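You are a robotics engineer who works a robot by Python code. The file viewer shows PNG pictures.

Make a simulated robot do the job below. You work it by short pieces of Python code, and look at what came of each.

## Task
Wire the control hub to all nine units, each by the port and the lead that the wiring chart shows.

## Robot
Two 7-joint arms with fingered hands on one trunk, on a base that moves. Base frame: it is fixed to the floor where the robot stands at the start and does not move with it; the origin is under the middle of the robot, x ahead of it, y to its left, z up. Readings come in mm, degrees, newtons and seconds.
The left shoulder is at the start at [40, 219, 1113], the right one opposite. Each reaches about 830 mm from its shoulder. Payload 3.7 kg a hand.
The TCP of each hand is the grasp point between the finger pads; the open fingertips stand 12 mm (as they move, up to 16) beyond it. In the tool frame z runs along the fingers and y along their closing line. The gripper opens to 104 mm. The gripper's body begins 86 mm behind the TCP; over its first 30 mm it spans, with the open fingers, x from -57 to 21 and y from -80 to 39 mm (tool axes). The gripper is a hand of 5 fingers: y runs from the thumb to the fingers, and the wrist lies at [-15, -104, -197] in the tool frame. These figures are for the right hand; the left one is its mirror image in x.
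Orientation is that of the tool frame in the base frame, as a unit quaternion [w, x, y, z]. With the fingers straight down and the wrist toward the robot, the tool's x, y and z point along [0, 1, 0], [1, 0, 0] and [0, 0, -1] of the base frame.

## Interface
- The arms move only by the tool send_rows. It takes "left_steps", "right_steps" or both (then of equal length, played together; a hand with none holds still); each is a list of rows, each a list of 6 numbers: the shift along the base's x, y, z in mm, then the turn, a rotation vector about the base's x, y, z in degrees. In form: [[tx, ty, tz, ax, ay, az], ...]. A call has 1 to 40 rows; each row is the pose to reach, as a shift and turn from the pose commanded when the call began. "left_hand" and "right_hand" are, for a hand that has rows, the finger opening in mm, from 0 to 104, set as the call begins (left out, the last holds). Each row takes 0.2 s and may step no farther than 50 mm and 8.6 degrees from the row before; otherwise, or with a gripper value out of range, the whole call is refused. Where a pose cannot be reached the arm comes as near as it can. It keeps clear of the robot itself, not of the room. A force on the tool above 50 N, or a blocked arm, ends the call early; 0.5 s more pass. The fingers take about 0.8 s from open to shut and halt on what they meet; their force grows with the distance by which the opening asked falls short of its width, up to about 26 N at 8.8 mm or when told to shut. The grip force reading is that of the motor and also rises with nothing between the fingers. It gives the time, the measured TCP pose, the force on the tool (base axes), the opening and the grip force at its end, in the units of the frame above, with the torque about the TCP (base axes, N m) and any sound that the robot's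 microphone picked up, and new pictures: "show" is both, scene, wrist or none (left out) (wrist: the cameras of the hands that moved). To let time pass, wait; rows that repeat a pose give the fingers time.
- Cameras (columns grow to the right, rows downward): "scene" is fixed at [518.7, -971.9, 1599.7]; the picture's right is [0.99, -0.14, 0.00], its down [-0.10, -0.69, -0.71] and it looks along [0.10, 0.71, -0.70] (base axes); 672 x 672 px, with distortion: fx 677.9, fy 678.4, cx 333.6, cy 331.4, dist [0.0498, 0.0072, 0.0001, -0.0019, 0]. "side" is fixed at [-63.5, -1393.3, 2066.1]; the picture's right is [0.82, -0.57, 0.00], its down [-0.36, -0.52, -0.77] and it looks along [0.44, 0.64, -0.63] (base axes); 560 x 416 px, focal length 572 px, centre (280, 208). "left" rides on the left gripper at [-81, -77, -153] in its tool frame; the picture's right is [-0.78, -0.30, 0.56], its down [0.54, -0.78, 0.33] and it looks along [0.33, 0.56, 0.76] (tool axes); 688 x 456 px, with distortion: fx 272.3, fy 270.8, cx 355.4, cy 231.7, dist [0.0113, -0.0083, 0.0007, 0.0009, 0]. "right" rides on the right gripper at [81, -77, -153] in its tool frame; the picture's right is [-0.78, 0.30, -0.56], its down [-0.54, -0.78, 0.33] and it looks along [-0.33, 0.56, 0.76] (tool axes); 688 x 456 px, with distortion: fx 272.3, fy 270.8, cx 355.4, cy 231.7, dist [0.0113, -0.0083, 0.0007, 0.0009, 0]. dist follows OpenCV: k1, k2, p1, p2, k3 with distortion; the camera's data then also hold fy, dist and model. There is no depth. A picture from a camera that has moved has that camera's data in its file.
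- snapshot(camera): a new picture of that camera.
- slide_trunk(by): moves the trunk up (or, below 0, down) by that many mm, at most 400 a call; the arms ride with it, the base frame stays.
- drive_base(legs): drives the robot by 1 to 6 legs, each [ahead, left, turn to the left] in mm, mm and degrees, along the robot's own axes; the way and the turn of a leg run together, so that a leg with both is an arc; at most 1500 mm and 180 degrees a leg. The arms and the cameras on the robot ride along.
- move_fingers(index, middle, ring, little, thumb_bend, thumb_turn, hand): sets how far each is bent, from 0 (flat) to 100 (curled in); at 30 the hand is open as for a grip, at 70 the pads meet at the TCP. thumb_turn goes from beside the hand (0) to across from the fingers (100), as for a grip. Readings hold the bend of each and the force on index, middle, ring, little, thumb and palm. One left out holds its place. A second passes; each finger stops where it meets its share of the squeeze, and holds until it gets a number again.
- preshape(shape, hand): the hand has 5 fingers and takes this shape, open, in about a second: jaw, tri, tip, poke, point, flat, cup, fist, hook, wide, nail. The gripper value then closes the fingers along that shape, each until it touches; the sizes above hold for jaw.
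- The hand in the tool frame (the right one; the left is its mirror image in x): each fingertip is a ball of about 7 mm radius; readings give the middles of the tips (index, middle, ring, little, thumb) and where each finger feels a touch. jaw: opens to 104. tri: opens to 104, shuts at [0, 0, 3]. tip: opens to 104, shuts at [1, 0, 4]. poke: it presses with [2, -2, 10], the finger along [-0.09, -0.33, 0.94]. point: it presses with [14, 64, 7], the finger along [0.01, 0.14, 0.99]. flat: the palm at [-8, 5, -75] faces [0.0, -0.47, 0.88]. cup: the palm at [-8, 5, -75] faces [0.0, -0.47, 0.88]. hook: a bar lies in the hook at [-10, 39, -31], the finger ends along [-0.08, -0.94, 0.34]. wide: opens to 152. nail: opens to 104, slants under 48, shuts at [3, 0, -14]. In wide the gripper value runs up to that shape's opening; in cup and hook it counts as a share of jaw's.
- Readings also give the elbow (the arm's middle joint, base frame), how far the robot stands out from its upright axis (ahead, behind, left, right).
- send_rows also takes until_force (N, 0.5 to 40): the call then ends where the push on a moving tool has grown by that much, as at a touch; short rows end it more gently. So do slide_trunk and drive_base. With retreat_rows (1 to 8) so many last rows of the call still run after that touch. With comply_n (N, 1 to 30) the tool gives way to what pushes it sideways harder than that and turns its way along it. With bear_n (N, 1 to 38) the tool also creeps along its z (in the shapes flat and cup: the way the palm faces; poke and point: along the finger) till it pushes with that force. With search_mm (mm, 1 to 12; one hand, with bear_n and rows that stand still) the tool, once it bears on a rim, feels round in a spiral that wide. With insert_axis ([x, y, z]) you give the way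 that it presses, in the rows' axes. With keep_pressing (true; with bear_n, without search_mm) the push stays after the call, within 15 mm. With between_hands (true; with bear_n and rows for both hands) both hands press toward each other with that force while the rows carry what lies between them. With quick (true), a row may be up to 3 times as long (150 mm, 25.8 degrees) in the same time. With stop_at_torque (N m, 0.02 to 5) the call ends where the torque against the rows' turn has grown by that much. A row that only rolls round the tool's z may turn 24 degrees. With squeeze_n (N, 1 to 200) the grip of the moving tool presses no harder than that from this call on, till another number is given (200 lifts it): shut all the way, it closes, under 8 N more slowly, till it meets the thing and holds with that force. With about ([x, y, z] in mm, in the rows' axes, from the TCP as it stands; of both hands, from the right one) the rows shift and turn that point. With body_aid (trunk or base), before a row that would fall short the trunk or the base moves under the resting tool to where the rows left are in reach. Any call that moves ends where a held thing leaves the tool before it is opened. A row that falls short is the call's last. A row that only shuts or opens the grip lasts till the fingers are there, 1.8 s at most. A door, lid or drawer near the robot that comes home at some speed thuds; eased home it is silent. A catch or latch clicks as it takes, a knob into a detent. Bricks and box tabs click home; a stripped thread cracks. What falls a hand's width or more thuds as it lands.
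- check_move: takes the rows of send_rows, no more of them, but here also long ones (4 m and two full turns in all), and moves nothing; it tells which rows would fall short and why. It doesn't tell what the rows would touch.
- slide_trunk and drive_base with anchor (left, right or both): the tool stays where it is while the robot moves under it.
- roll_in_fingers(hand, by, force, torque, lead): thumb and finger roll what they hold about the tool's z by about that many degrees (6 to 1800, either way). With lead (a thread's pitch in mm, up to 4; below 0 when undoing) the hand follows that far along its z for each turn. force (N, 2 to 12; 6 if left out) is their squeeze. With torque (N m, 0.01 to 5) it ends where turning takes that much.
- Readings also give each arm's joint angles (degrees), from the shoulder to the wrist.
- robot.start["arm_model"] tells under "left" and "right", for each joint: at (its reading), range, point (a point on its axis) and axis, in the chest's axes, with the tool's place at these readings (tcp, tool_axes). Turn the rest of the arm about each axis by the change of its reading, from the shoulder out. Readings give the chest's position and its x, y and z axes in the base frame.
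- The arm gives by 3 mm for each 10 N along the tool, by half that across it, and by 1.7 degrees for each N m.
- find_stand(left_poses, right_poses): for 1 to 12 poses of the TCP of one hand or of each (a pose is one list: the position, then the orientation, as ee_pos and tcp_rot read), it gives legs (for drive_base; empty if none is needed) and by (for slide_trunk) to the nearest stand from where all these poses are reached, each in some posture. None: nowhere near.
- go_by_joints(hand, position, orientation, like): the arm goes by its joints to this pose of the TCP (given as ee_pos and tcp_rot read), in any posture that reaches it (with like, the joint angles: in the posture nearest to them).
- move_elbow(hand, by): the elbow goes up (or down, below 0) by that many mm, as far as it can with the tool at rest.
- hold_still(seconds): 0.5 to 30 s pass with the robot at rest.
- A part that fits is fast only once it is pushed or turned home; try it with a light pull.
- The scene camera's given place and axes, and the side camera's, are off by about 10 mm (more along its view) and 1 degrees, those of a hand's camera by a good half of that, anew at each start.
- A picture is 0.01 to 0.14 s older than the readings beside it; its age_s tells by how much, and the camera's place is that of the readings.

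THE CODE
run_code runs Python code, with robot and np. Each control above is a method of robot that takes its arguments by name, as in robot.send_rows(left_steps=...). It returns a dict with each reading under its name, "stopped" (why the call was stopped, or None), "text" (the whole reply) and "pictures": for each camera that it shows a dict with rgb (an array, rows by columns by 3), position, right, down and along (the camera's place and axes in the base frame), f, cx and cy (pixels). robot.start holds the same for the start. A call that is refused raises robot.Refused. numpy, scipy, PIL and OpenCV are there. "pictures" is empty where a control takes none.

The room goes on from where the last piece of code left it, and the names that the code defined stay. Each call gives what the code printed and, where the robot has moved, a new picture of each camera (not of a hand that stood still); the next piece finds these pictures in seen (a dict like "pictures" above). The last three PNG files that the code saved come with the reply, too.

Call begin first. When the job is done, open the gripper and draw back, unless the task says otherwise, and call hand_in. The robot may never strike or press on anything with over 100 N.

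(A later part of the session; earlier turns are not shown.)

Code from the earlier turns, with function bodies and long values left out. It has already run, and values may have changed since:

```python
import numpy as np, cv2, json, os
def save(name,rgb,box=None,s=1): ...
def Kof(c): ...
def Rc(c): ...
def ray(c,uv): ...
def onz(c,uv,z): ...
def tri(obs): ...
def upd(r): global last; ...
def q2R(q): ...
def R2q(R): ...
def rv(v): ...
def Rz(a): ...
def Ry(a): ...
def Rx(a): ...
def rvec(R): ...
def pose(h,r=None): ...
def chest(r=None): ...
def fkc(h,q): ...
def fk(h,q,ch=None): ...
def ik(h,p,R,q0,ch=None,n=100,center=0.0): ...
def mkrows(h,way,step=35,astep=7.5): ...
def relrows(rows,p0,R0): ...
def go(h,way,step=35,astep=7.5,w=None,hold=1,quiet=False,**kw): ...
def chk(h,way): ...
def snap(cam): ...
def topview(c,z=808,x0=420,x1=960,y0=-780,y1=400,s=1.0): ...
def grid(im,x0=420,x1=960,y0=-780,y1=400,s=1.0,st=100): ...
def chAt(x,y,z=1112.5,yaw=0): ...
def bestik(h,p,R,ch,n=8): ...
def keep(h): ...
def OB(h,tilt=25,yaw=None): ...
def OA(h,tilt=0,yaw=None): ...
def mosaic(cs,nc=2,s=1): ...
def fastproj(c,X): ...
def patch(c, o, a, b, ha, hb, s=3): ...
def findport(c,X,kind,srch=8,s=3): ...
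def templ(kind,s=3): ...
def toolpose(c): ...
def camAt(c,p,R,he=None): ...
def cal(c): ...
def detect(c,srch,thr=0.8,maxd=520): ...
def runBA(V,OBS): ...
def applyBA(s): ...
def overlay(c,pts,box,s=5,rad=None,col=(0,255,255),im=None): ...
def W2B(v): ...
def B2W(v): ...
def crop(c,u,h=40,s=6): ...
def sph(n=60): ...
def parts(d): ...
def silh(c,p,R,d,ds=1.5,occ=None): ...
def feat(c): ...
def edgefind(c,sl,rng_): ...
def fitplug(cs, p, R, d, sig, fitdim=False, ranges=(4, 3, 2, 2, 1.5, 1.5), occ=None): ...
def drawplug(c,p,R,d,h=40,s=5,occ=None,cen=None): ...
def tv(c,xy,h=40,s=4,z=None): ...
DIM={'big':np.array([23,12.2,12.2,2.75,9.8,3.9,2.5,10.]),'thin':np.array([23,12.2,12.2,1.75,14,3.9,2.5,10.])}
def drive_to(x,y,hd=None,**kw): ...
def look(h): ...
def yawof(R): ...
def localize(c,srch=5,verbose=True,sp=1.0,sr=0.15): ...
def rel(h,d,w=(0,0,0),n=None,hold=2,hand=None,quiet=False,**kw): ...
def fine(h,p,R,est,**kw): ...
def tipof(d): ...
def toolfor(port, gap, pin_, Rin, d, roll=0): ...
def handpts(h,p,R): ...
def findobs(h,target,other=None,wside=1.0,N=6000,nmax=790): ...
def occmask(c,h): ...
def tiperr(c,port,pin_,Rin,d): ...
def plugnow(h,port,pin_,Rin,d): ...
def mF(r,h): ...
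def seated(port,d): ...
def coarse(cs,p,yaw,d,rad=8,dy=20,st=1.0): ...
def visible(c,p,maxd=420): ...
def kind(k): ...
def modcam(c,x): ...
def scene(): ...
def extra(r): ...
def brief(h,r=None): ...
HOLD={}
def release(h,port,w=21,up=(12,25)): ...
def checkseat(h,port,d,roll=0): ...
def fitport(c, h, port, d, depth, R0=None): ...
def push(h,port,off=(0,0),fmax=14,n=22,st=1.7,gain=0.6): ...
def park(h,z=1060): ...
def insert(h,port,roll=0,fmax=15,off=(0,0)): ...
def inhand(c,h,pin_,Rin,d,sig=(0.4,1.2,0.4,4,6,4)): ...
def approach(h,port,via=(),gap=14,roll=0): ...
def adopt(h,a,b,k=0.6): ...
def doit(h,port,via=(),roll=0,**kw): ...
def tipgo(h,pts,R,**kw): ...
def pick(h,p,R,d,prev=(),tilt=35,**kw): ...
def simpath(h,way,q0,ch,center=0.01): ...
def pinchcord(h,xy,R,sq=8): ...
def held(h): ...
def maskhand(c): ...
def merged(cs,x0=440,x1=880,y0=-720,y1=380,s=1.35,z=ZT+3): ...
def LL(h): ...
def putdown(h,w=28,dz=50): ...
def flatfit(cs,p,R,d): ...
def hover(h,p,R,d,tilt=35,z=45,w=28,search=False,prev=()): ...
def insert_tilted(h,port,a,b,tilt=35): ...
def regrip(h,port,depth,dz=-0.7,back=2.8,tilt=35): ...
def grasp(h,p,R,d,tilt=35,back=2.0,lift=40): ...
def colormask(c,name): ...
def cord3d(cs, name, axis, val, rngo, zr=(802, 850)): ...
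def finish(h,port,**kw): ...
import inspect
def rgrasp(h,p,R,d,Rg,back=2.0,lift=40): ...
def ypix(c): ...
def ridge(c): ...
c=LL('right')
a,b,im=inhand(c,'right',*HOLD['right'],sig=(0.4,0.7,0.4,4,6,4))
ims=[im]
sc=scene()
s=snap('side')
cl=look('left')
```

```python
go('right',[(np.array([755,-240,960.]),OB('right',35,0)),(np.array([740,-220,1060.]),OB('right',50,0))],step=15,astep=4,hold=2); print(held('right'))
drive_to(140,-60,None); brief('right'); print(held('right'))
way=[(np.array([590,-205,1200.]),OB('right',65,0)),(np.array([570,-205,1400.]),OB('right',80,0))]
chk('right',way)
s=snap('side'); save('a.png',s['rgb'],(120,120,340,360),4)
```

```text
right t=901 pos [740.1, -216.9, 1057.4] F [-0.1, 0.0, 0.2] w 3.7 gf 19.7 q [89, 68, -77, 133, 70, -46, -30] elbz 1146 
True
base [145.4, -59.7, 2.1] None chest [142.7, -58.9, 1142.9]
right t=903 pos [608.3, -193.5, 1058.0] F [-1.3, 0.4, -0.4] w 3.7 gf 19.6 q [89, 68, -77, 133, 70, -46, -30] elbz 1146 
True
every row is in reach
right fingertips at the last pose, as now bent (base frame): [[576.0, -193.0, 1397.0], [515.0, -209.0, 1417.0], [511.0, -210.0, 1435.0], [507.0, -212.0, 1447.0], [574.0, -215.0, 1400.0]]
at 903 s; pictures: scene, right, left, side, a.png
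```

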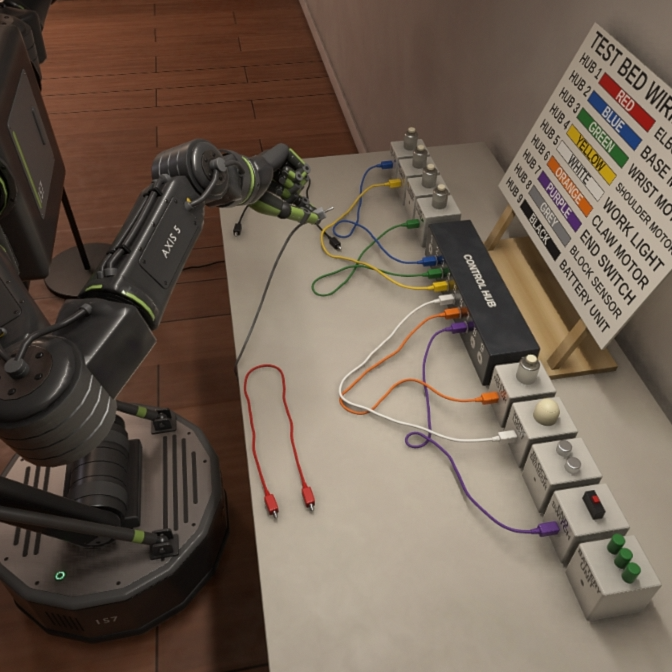

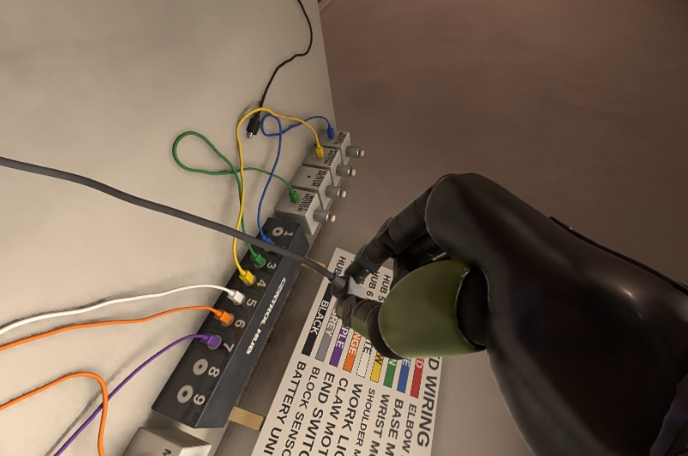

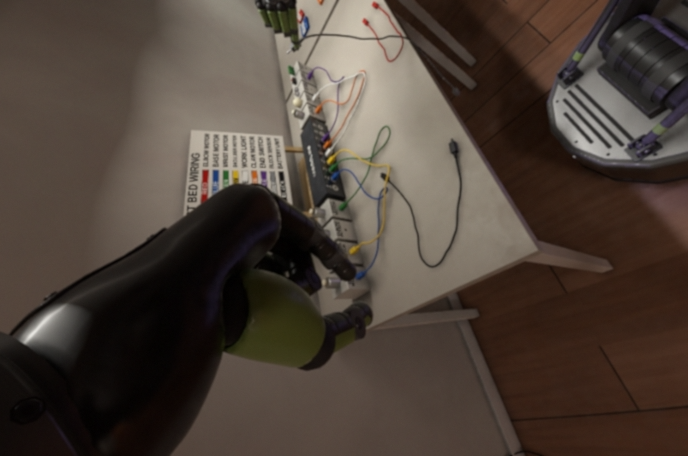

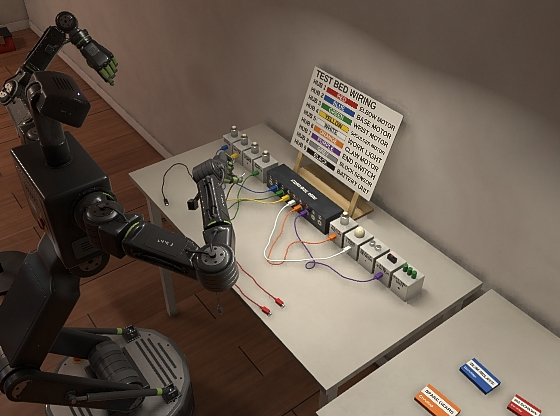

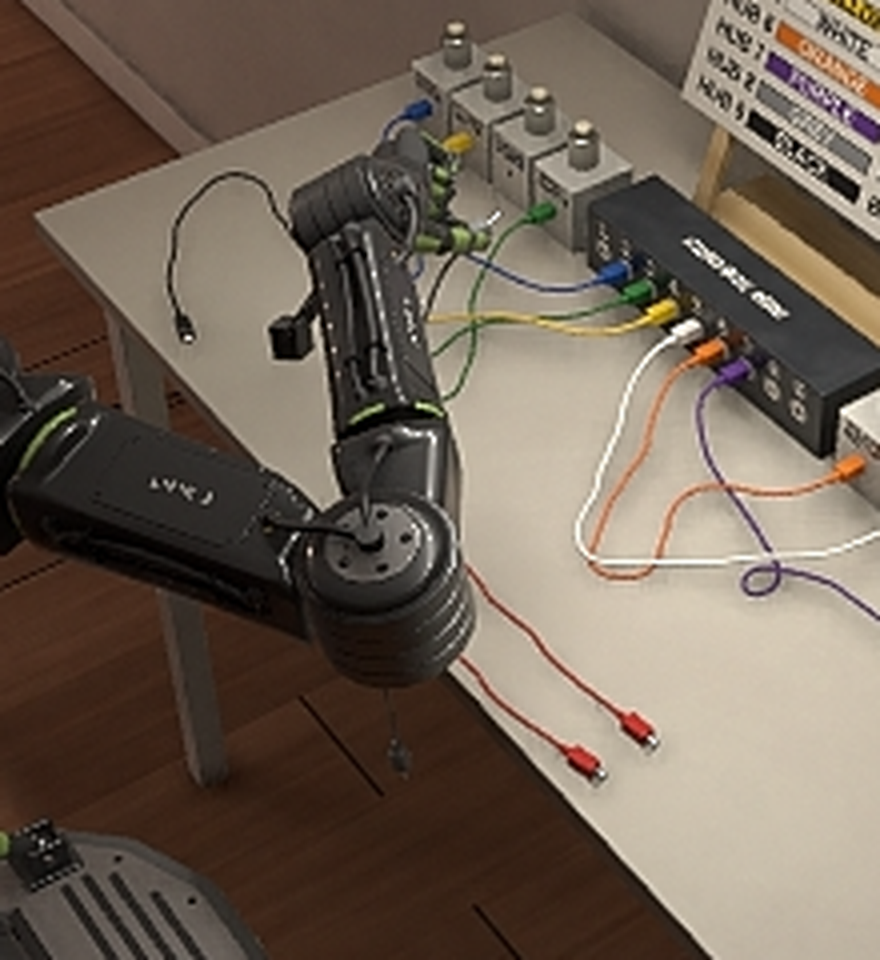

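```python
way=[(np.array([560,-200,1130.]),OB('right',62,0)),(np.array([520,-205,1200.]),OB('right',72,0))]
r=chk('right',way)
if 'every row' not in r['text']:
    drive_to(70,-60,None,anchor='right'); r=chk('right',way)
if 'every row' in r['text']:
    go('right',way,step=12,astep=3,hold=3); print(held('right'))
    r=upd(robot.slide_trunk(by=200)); extra(r); brief('right'); print(r['stopped'],held('right'))
s=snap('side'); save('a.png',s['rgb'],(100,40,340,300),4)
```

```text
right hand would fall short: row 2, 3, 4 (row 2: joint 4 at its end (1 is at the shoulder); short by 4.0 mm and 1.0 degrees; the last pose is in reach with the trunk moved by -50.0 mm; with body_aid the robot looks for a place from which the rows are in reach)
right fingertips at the last pose, as now bent (base frame): [[525.0, -193.0, 1196.0], [468.0, -209.0, 1224.0], [467.0, -210.0, 1243.0], [465.0, -212.0, 1256.0], [524.0, -215.0, 1200.0]]
base [68.7, -61.2, 2.1] None chest [68.4, -57.8, 1142.8]
every row is in reach
right fingertips at the last pose, as now bent (base frame): [[524.0, -194.0, 1197.0], [467.0, -209.0, 1225.0], [466.0, -210.0, 1243.0], [464.0, -212.0, 1256.0], [523.0, -216.0, 1200.0]]
right t=912 pos [519.3, -206.0, 1200.1] F [-0.7, -0.4, -1.8] w 3.7 gf 20.2 q [98, 72, -64, 138, 69, -48, -32] elbz 1170 
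True
   >> right hand out of reach, approached as far as the arm can: row 1
right t=913 pos [518.9, -206.6, 1289.5] F [0.4, -0.4, -0.6] w 3.7 gf 20.0 q [100, 72, -67, 138, 69, -48, -32] elbz 1259 
None True
at 913 s; pictures: scene, right, left, side, a.png
```

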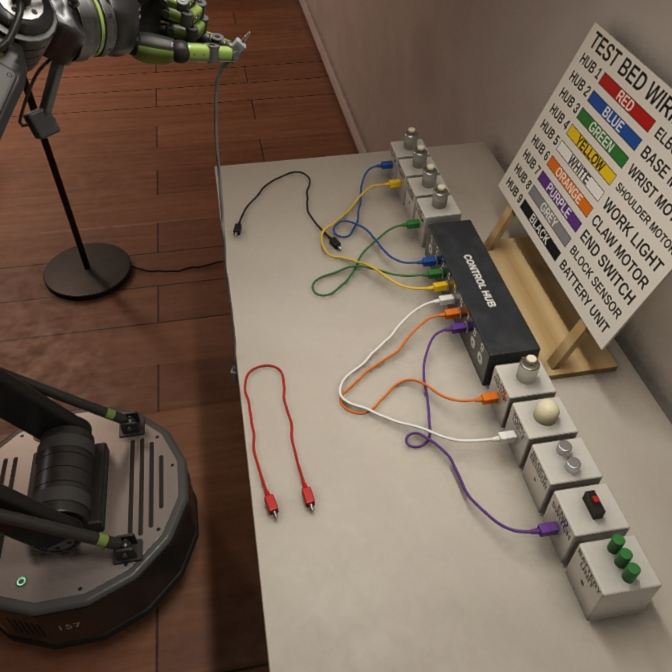

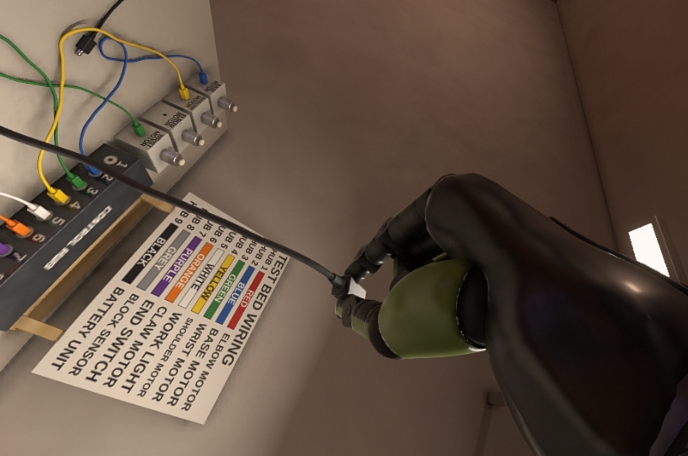

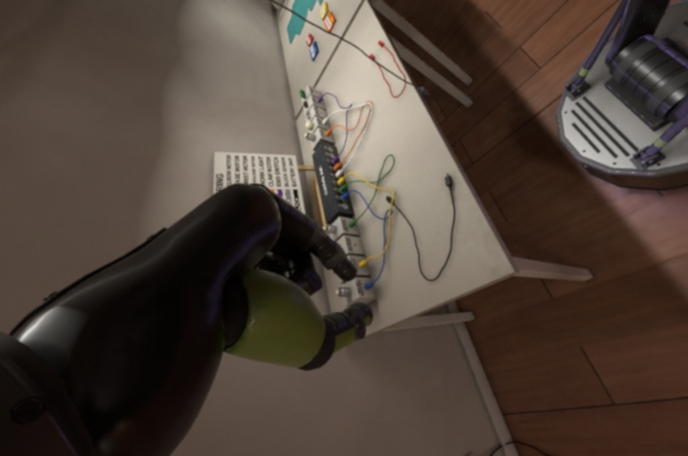

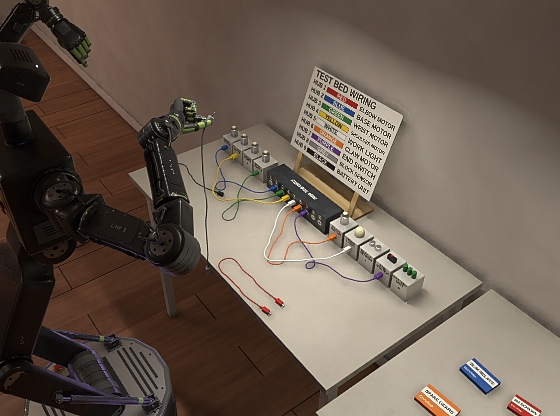

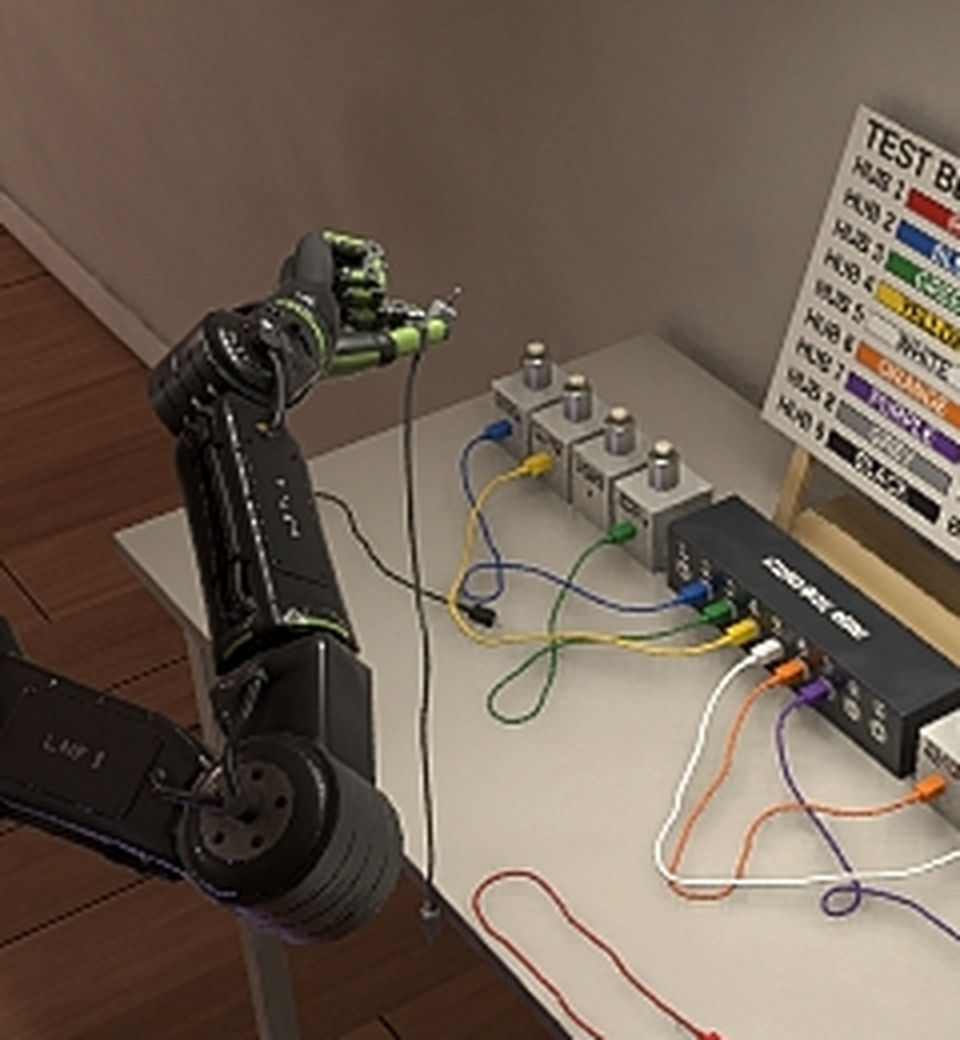

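```python
way=[(np.array([506,-208,1305.]),OB('right',72,0)),(np.array([506,-210,1400.]),OB('right',75,0))]
r=chk('right',way)
if 'every row' in r['text']:
    go('right',way,step=6,astep=3,hold=5); print(held('right'))
s=snap('side'); save('a.png',s['rgb'],(100,40,340,300),4)
sc=scene(); save('b.png',sc['rgb'],(170,260,330,420),5)
```

```text
every row is in reach
right fingertips at the last pose, as now bent (base frame): [[510.0, -198.0, 1399.0], [452.0, -213.0, 1424.0], [449.0, -214.0, 1442.0], [447.0, -216.0, 1455.0], [509.0, -220.0, 1402.0]]
right t=919 pos [507.6, -208.2, 1401.8] F [-0.2, 0.0, 0.2] w 3.7 gf 19.8 q [112, 64, -58, 126, 84, -60, -39] elbz 1302 
True
at 919 s; pictures: scene, right, side, a.png, b.png
```

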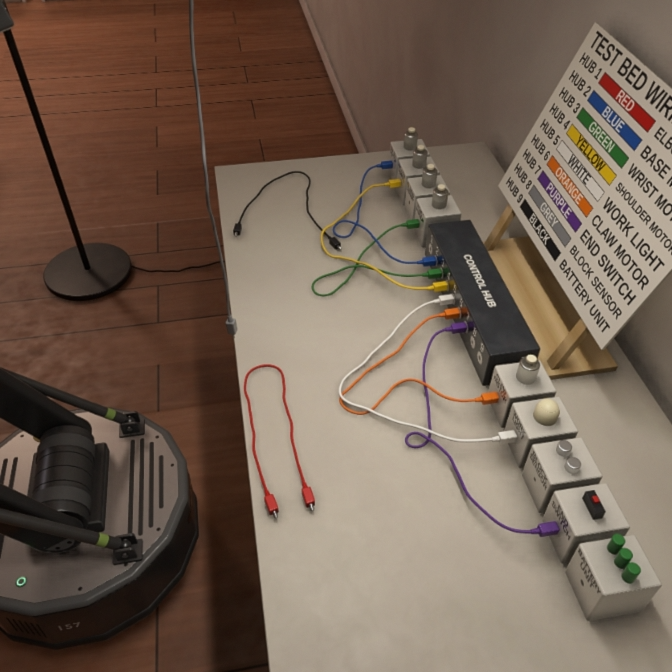

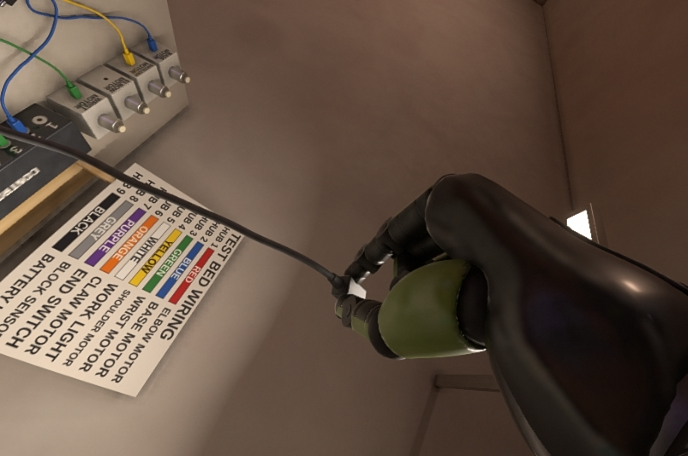

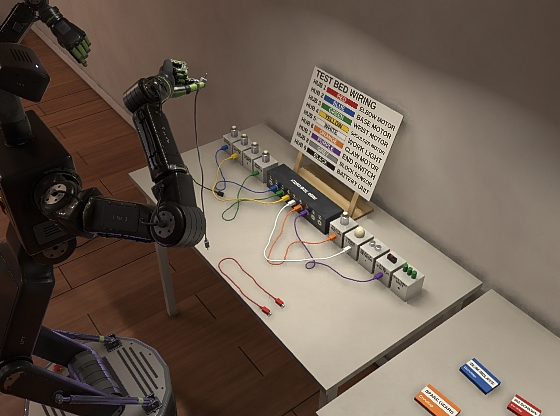

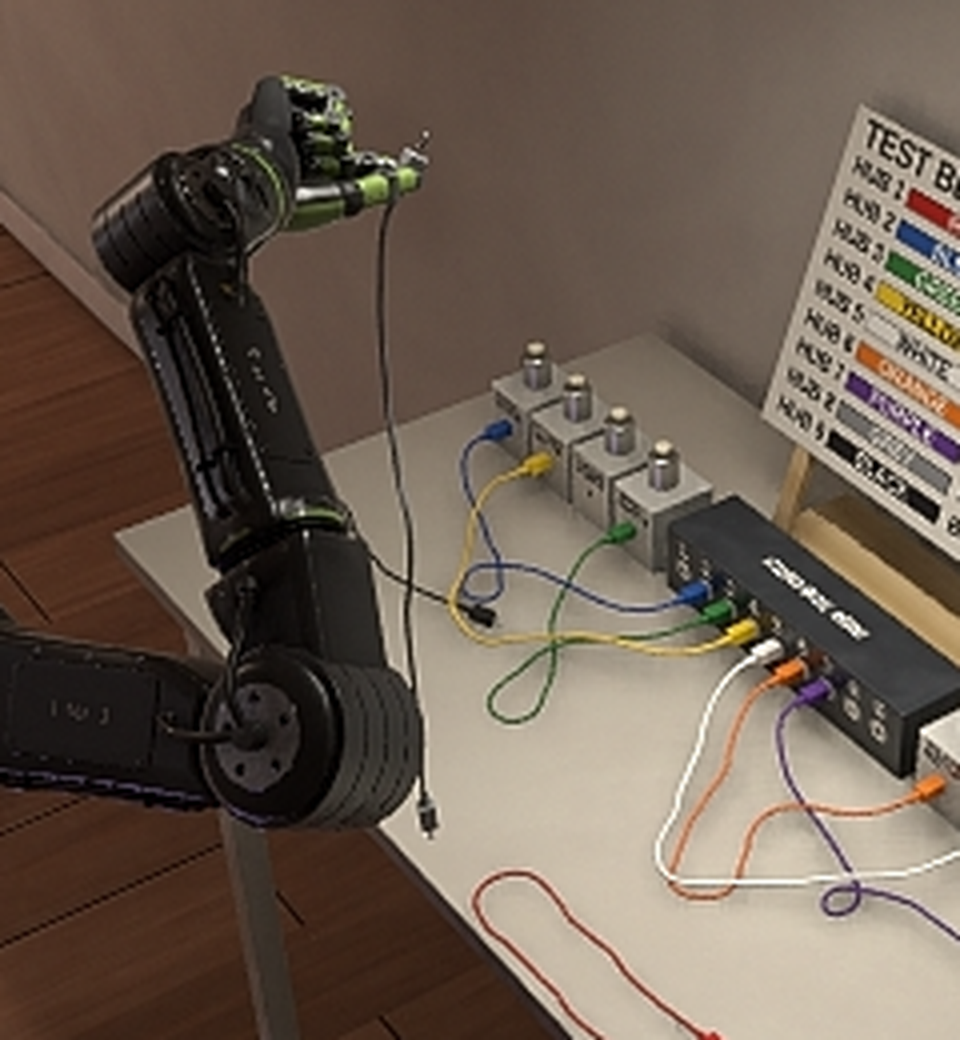

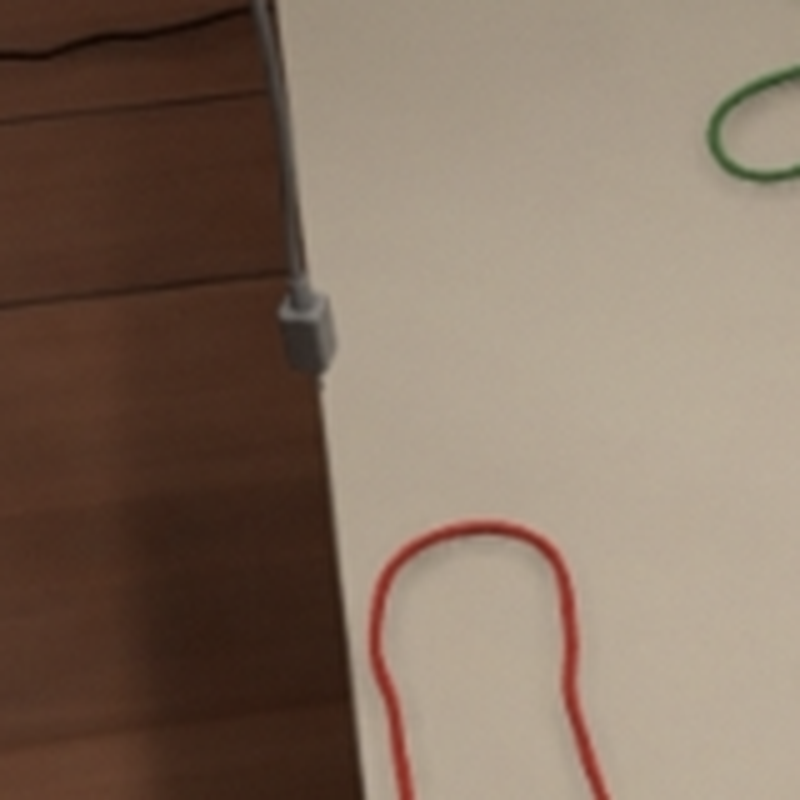

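```python
go('right',[(np.array([620,-260,1405.]),OB('right',75,10))],step=8,astep=2,hold=3)
drive_to(100,-330,None); brief('right'); print(held('right'))
LAYW=[(np.array([680,-600,1400.]),OB('right',75,55))]
LAY2=[(np.array([678,-590,1350.]),OB('right',75,55)),(np.array([672,-540,1280.]),OB('right',70,55)),(np.array([668,-450,1180.]),OB('right',62,55)),(np.array([670,-350,1070.]),OB('right',50,50)),(np.array([700,-290,980.]),OB('right',40,30))]
r=chk('right',LAYW+LAY2)
```

```text
right t=923 pos [618.7, -263.8, 1404.6] F [-0.4, 0.2, 0.3] w 3.7 gf 20.5 q [101, 62, -57, 98, 107, -53, -83] elbz 1273 
base [96.3, -333.7, 2.0] None chest [99.0, -332.9, 1230.7]
right t=925 pos [648.3, -541.0, 1404.0] F [-0.7, -1.1, 0.3] w 3.7 gf 20.6 q [101, 62, -57, 99, 107, -52, -83] elbz 1275 
True
every row is in reach
right fingertips at the last pose, as now bent (base frame): [[695.0, -277.0, 976.0], [673.0, -306.0, 1030.0], [681.0, -303.0, 1047.0], [686.0, -302.0, 1059.0], [707.0, -295.0, 980.0]]
at 925 s; pictures: scene, right, left, side
```

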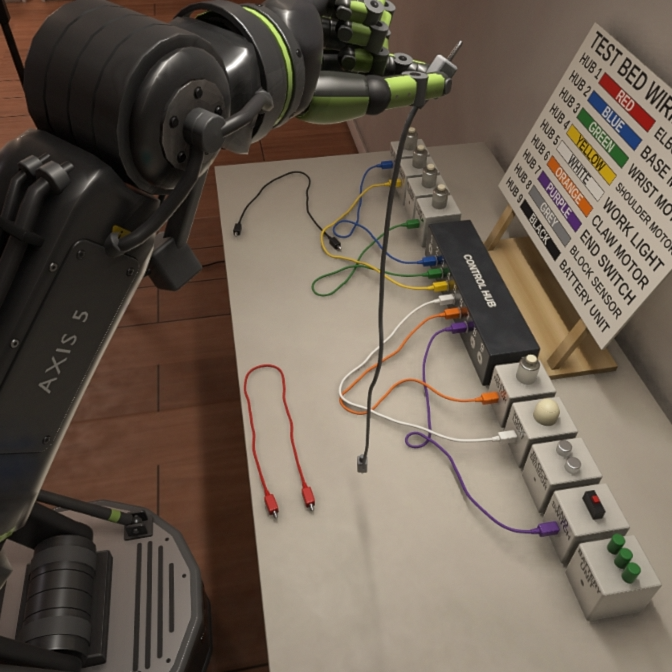

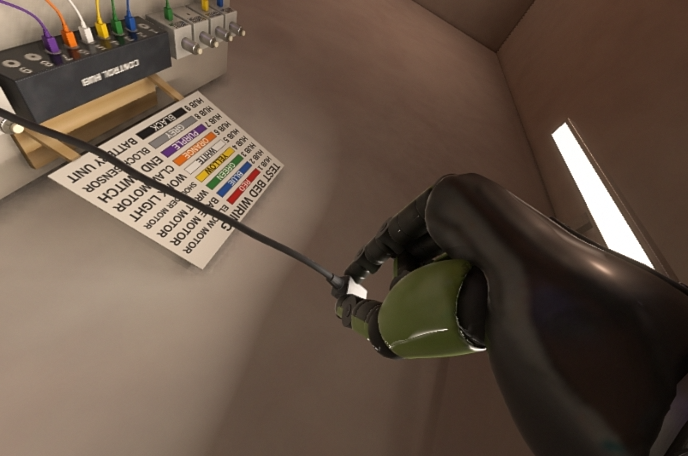

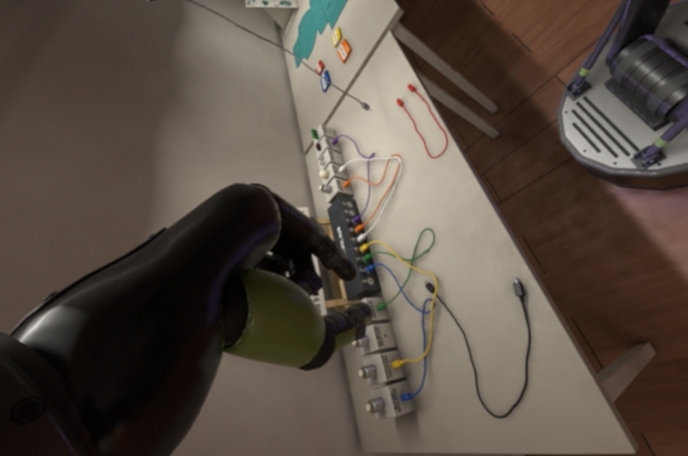

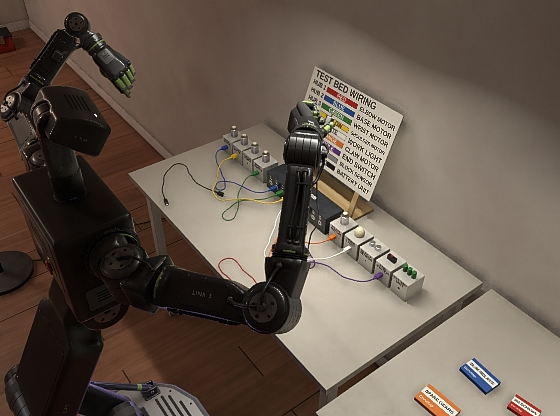

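```python
go('right',[(np.array([685,-570,1395.]),OB('right',72,48))],step=8,astep=3,hold=8); print(held('right'))
upd(robot.hold_still(seconds=2))
sc=scene(); s=snap('side'); cl=look('left')
save('a.png',sc['rgb'],(300,400,460,560),5); save('b.png',cl['rgb'],(320,40,420,140),7)
```

```text
right t=933 pos [683.9, -567.6, 1397.6] F [-0.2, -0.2, -0.3] w 3.7 gf 20.8 q [103, 38, -48, 37, 133, -102, -133] elbz 1303 
True
at 935 s; pictures: scene, right, side, a.png, b.png
```

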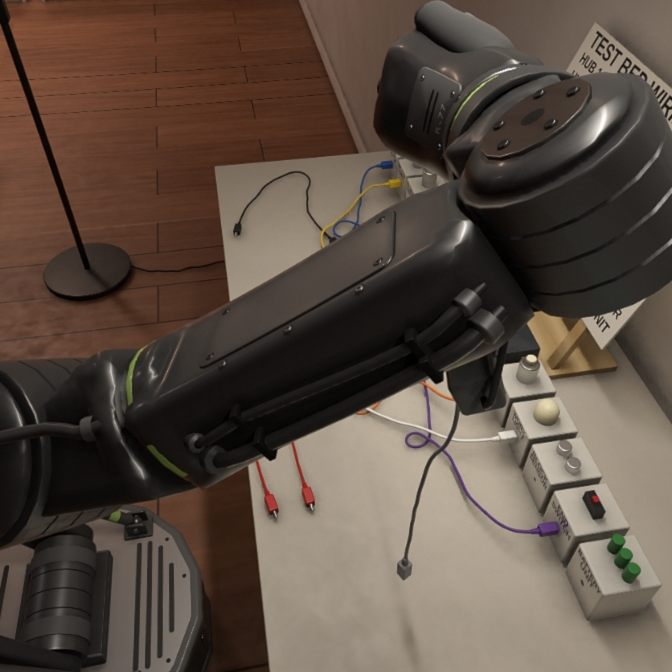

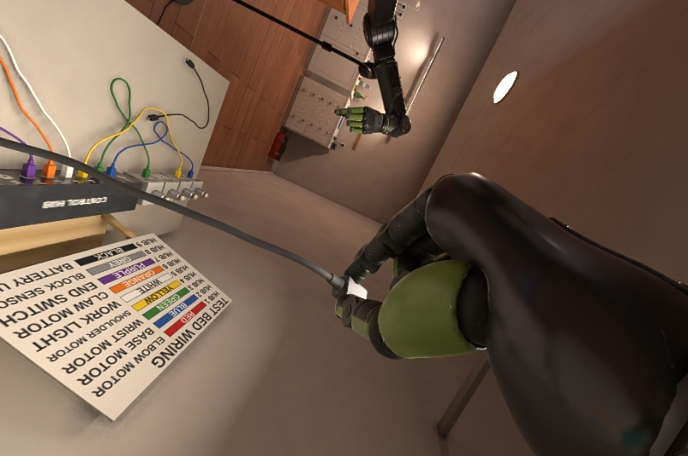

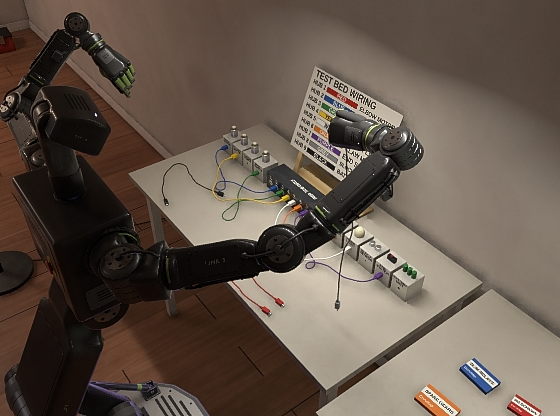

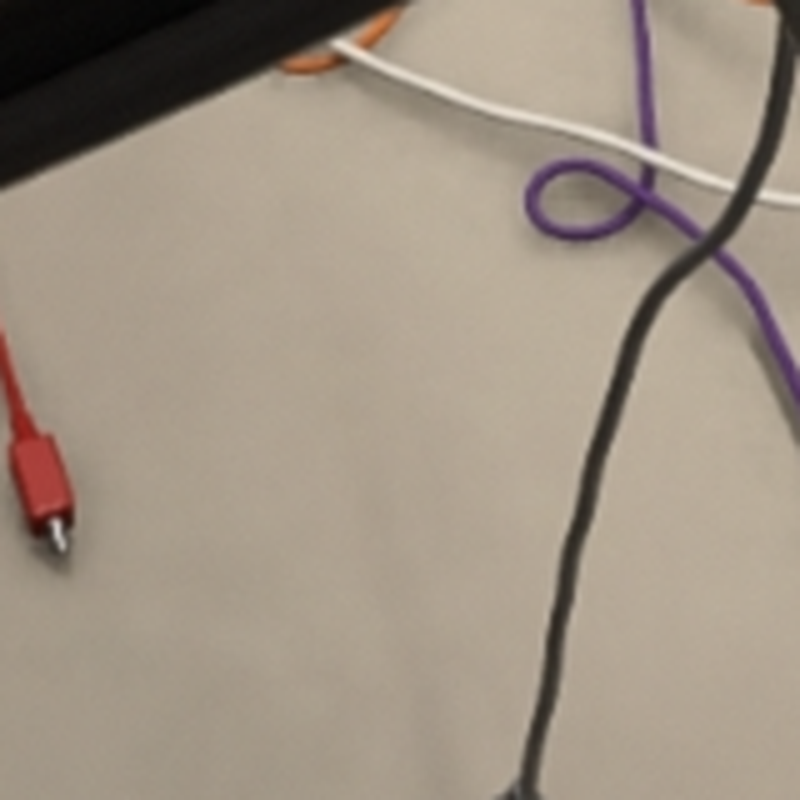

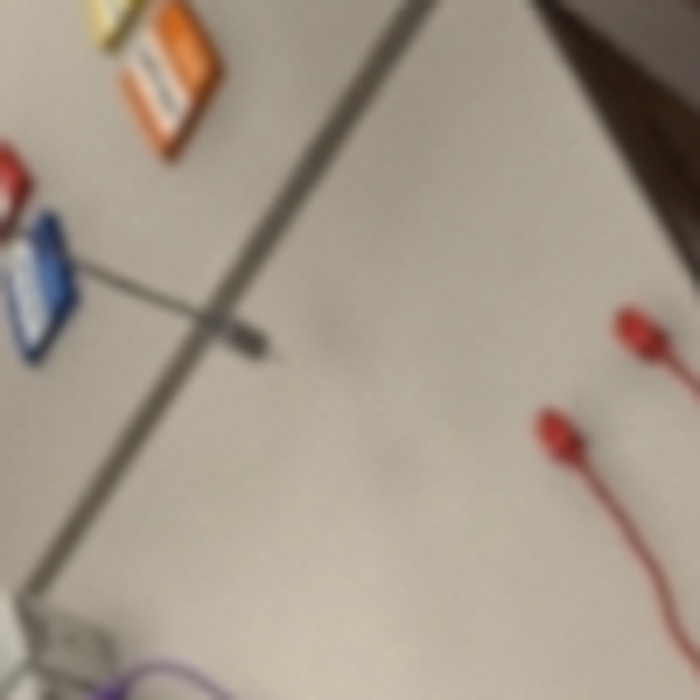

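```python
save('a.png',sc['rgb'],(374,535,434,595),10)
LAY2=[(np.array([683,-555,1350.]),OB('right',72,48)),(np.array([675,-505,1290.]),OB('right',68,48)),(np.array([665,-430,1210.]),OB('right',62,48))]
r=chk('right',LAY2)
if 'every row' in r['text']:
    go('right',LAY2,step=12,astep=3,hold=3); print(held('right'))
sc=scene(); save('b.png',sc['rgb'],(300,420,500,620),4)
```

```text
every row is in reach
right fingertips at the last pose, as now bent (base frame): [[658.0, -421.0, 1205.0], [635.0, -468.0, 1243.0], [637.0, -467.0, 1261.0], [639.0, -468.0, 1274.0], [674.0, -434.0, 1209.0]]
right t=942 pos [663.6, -428.3, 1207.7] F [1.3, 0.1, -0.2] w 3.9 gf 19.5 q [78, 43, -54, 79, 130, -73, -125] elbz 1195 
True
at 942 s; pictures: scene, right, side, a.png, b.png
```

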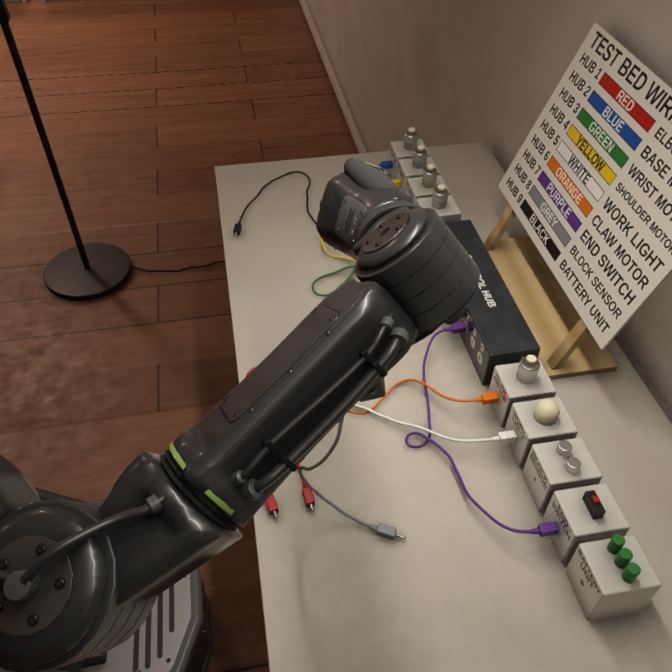

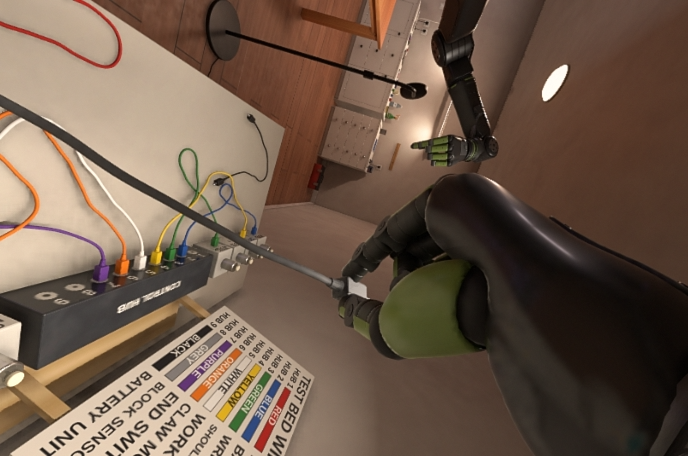

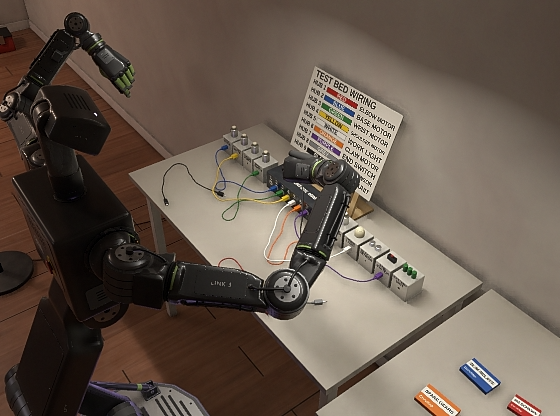

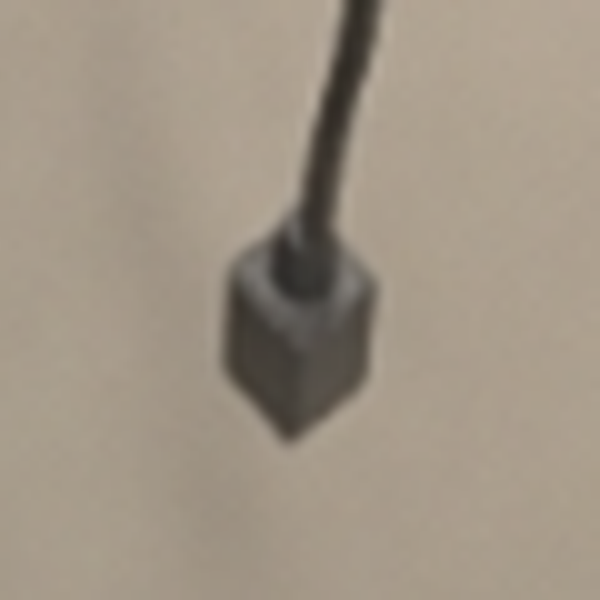

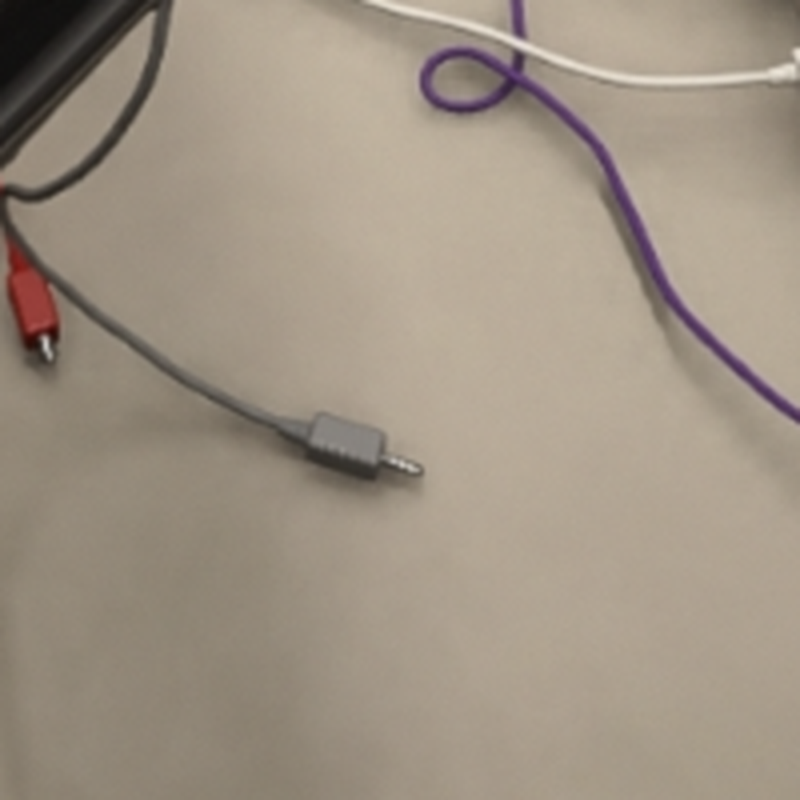

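```python
way=[(np.array([700,-340,1130.]),OB('right',52,35)),(np.array([730,-275,1040.]),OB('right',42,15))]
r=chk('right',way)
if 'every row' in r['text']:
    go('right',way,step=14,astep=3,hold=3); print(held('right'))
    r=upd(robot.slide_trunk(by=-88,anchor='right')); extra(r); brief('right')
    drive_to(250,-100,None,anchor='right'); brief('right'); print(held('right'))
sc=scene(); save('b.png',sc['rgb'],(240,320,540,620),3)
```

```text
every row is in reach
right fingertips at the last pose, as now bent (base frame): [[730.0, -265.0, 1035.0], [700.0, -289.0, 1089.0], [708.0, -287.0, 1106.0], [713.0, -288.0, 1118.0], [735.0, -285.0, 1038.0]]
right t=948 pos [730.6, -278.0, 1039.8] F [-0.3, 0.4, -0.7] w 4.0 gf 20.3 q [83, 21, -84, 73, 95, -38, -72] elbz 1194 
True
right t=950 pos [729.8, -278.4, 1042.5] F [0.0, -0.7, -0.2] w 4.0 gf 19.6 q [91, 21, -81, 73, 98, -46, -69] elbz 1156 
base [242.4, -100.3, 2.4] None chest [246.5, -96.9, 1146.3]
right t=956 pos [723.6, -272.6, 1041.4] F [0.7, 0.5, -0.6] w 4.1 gf 20.2 q [84, 71, -73, 116, 111, -50, -77] elbz 1141 
True
at 956 s; pictures: scene, right, left, side, b.png
```

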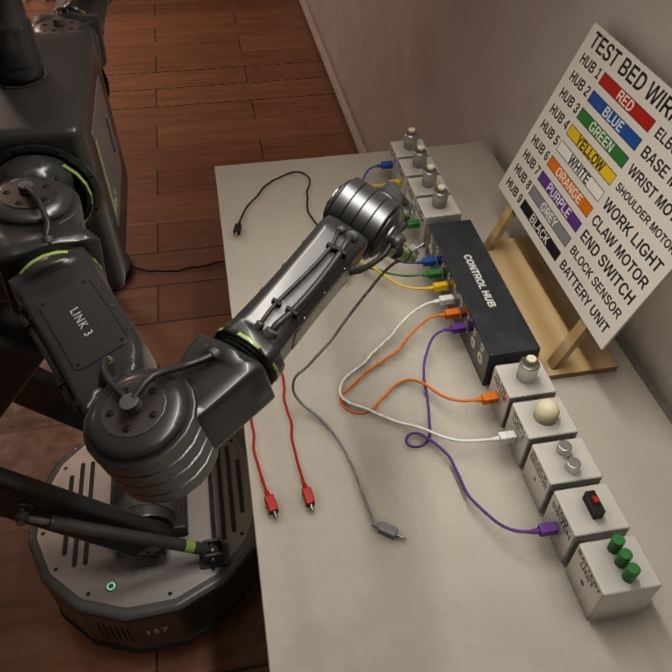

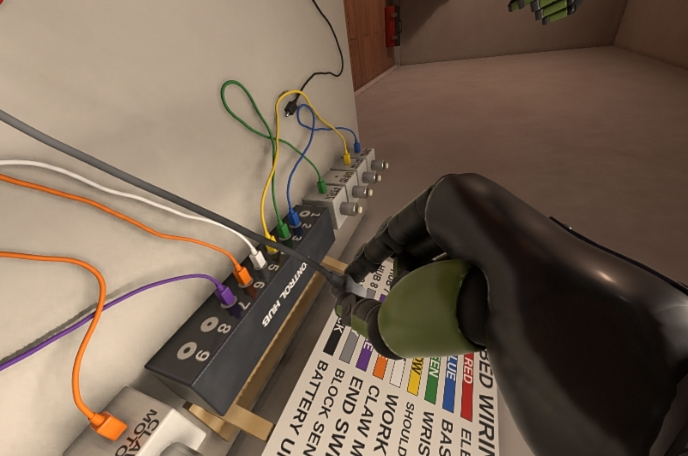

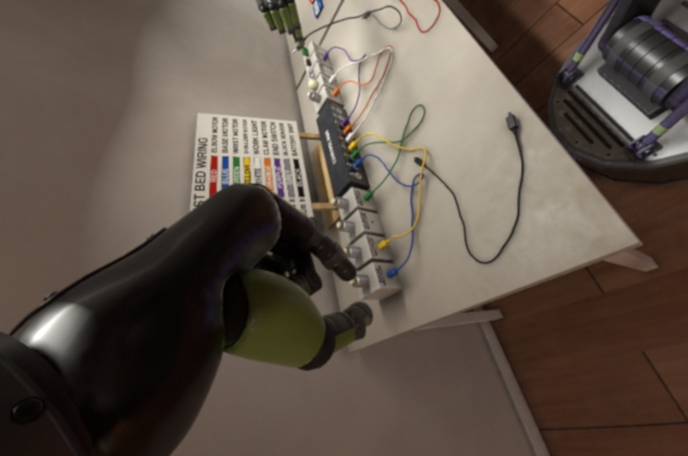

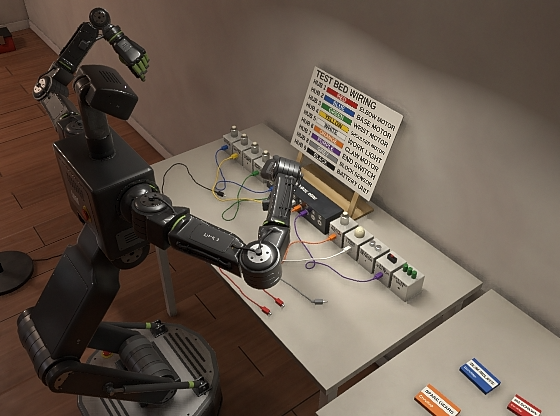

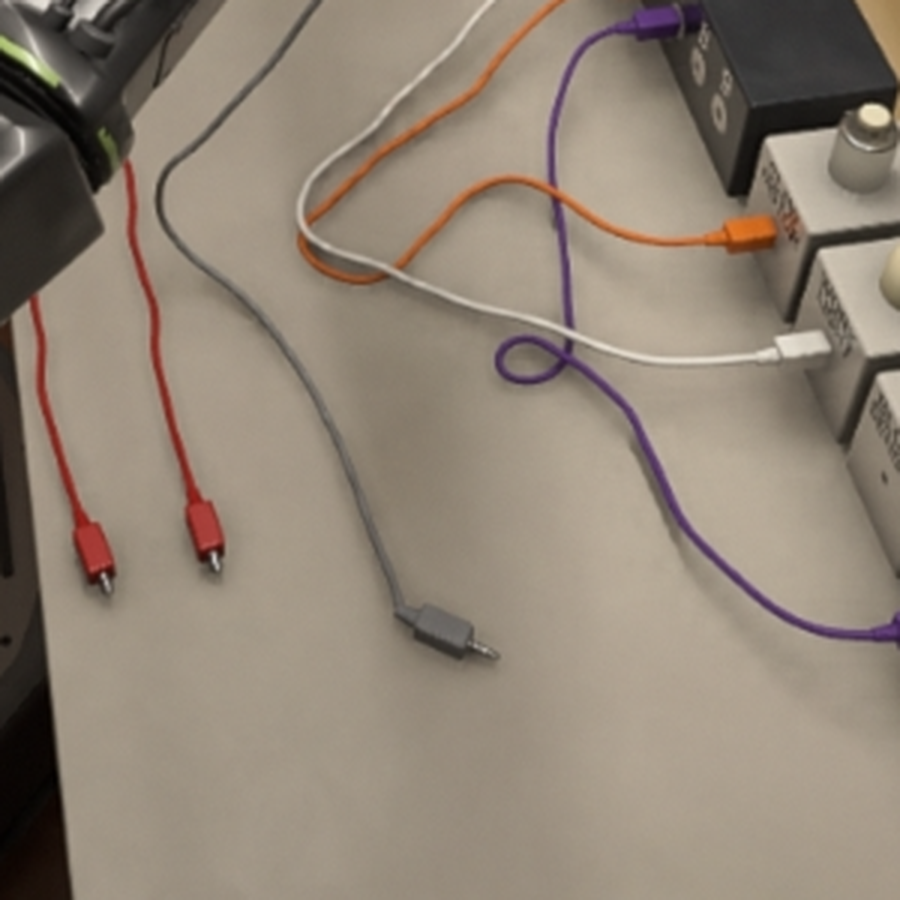

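```python
go('right',[(np.array([755,-258,940.]),OB('right',28,2)),(np.array([745,-270,880.]),OB('right',15,2))],step=15,astep=4,hold=3)
c=LL('right'); a,b,im=inhand(c,'right',*HOLD['right'],sig=(0.6,0.8,0.6,6,10,5)); ims=[im]
print(held('right'))
sc=scene(); pw=c['tool'][0]+c['tool'][1]@a; Rw=c['tool'][1]@b
ims.append(drawplug(sc,pw,Rw,DIM['thin'],30,7))
save('a.png',mosaic(ims))
```

```text
right t=960 pos [746.4, -268.0, 880.1] F [-0.1, 0.8, -1.1] w 3.4 gf 19.9 q [75, 57, -83, 99, 104, -52, -62] elbz 1100 
inhand shift [ 0.04  0.54 -0.15] turn [-18.08  -4.44   3.28] fit 0.28 0.71
True
at 960 s; pictures: scene, right, side, a.png
```

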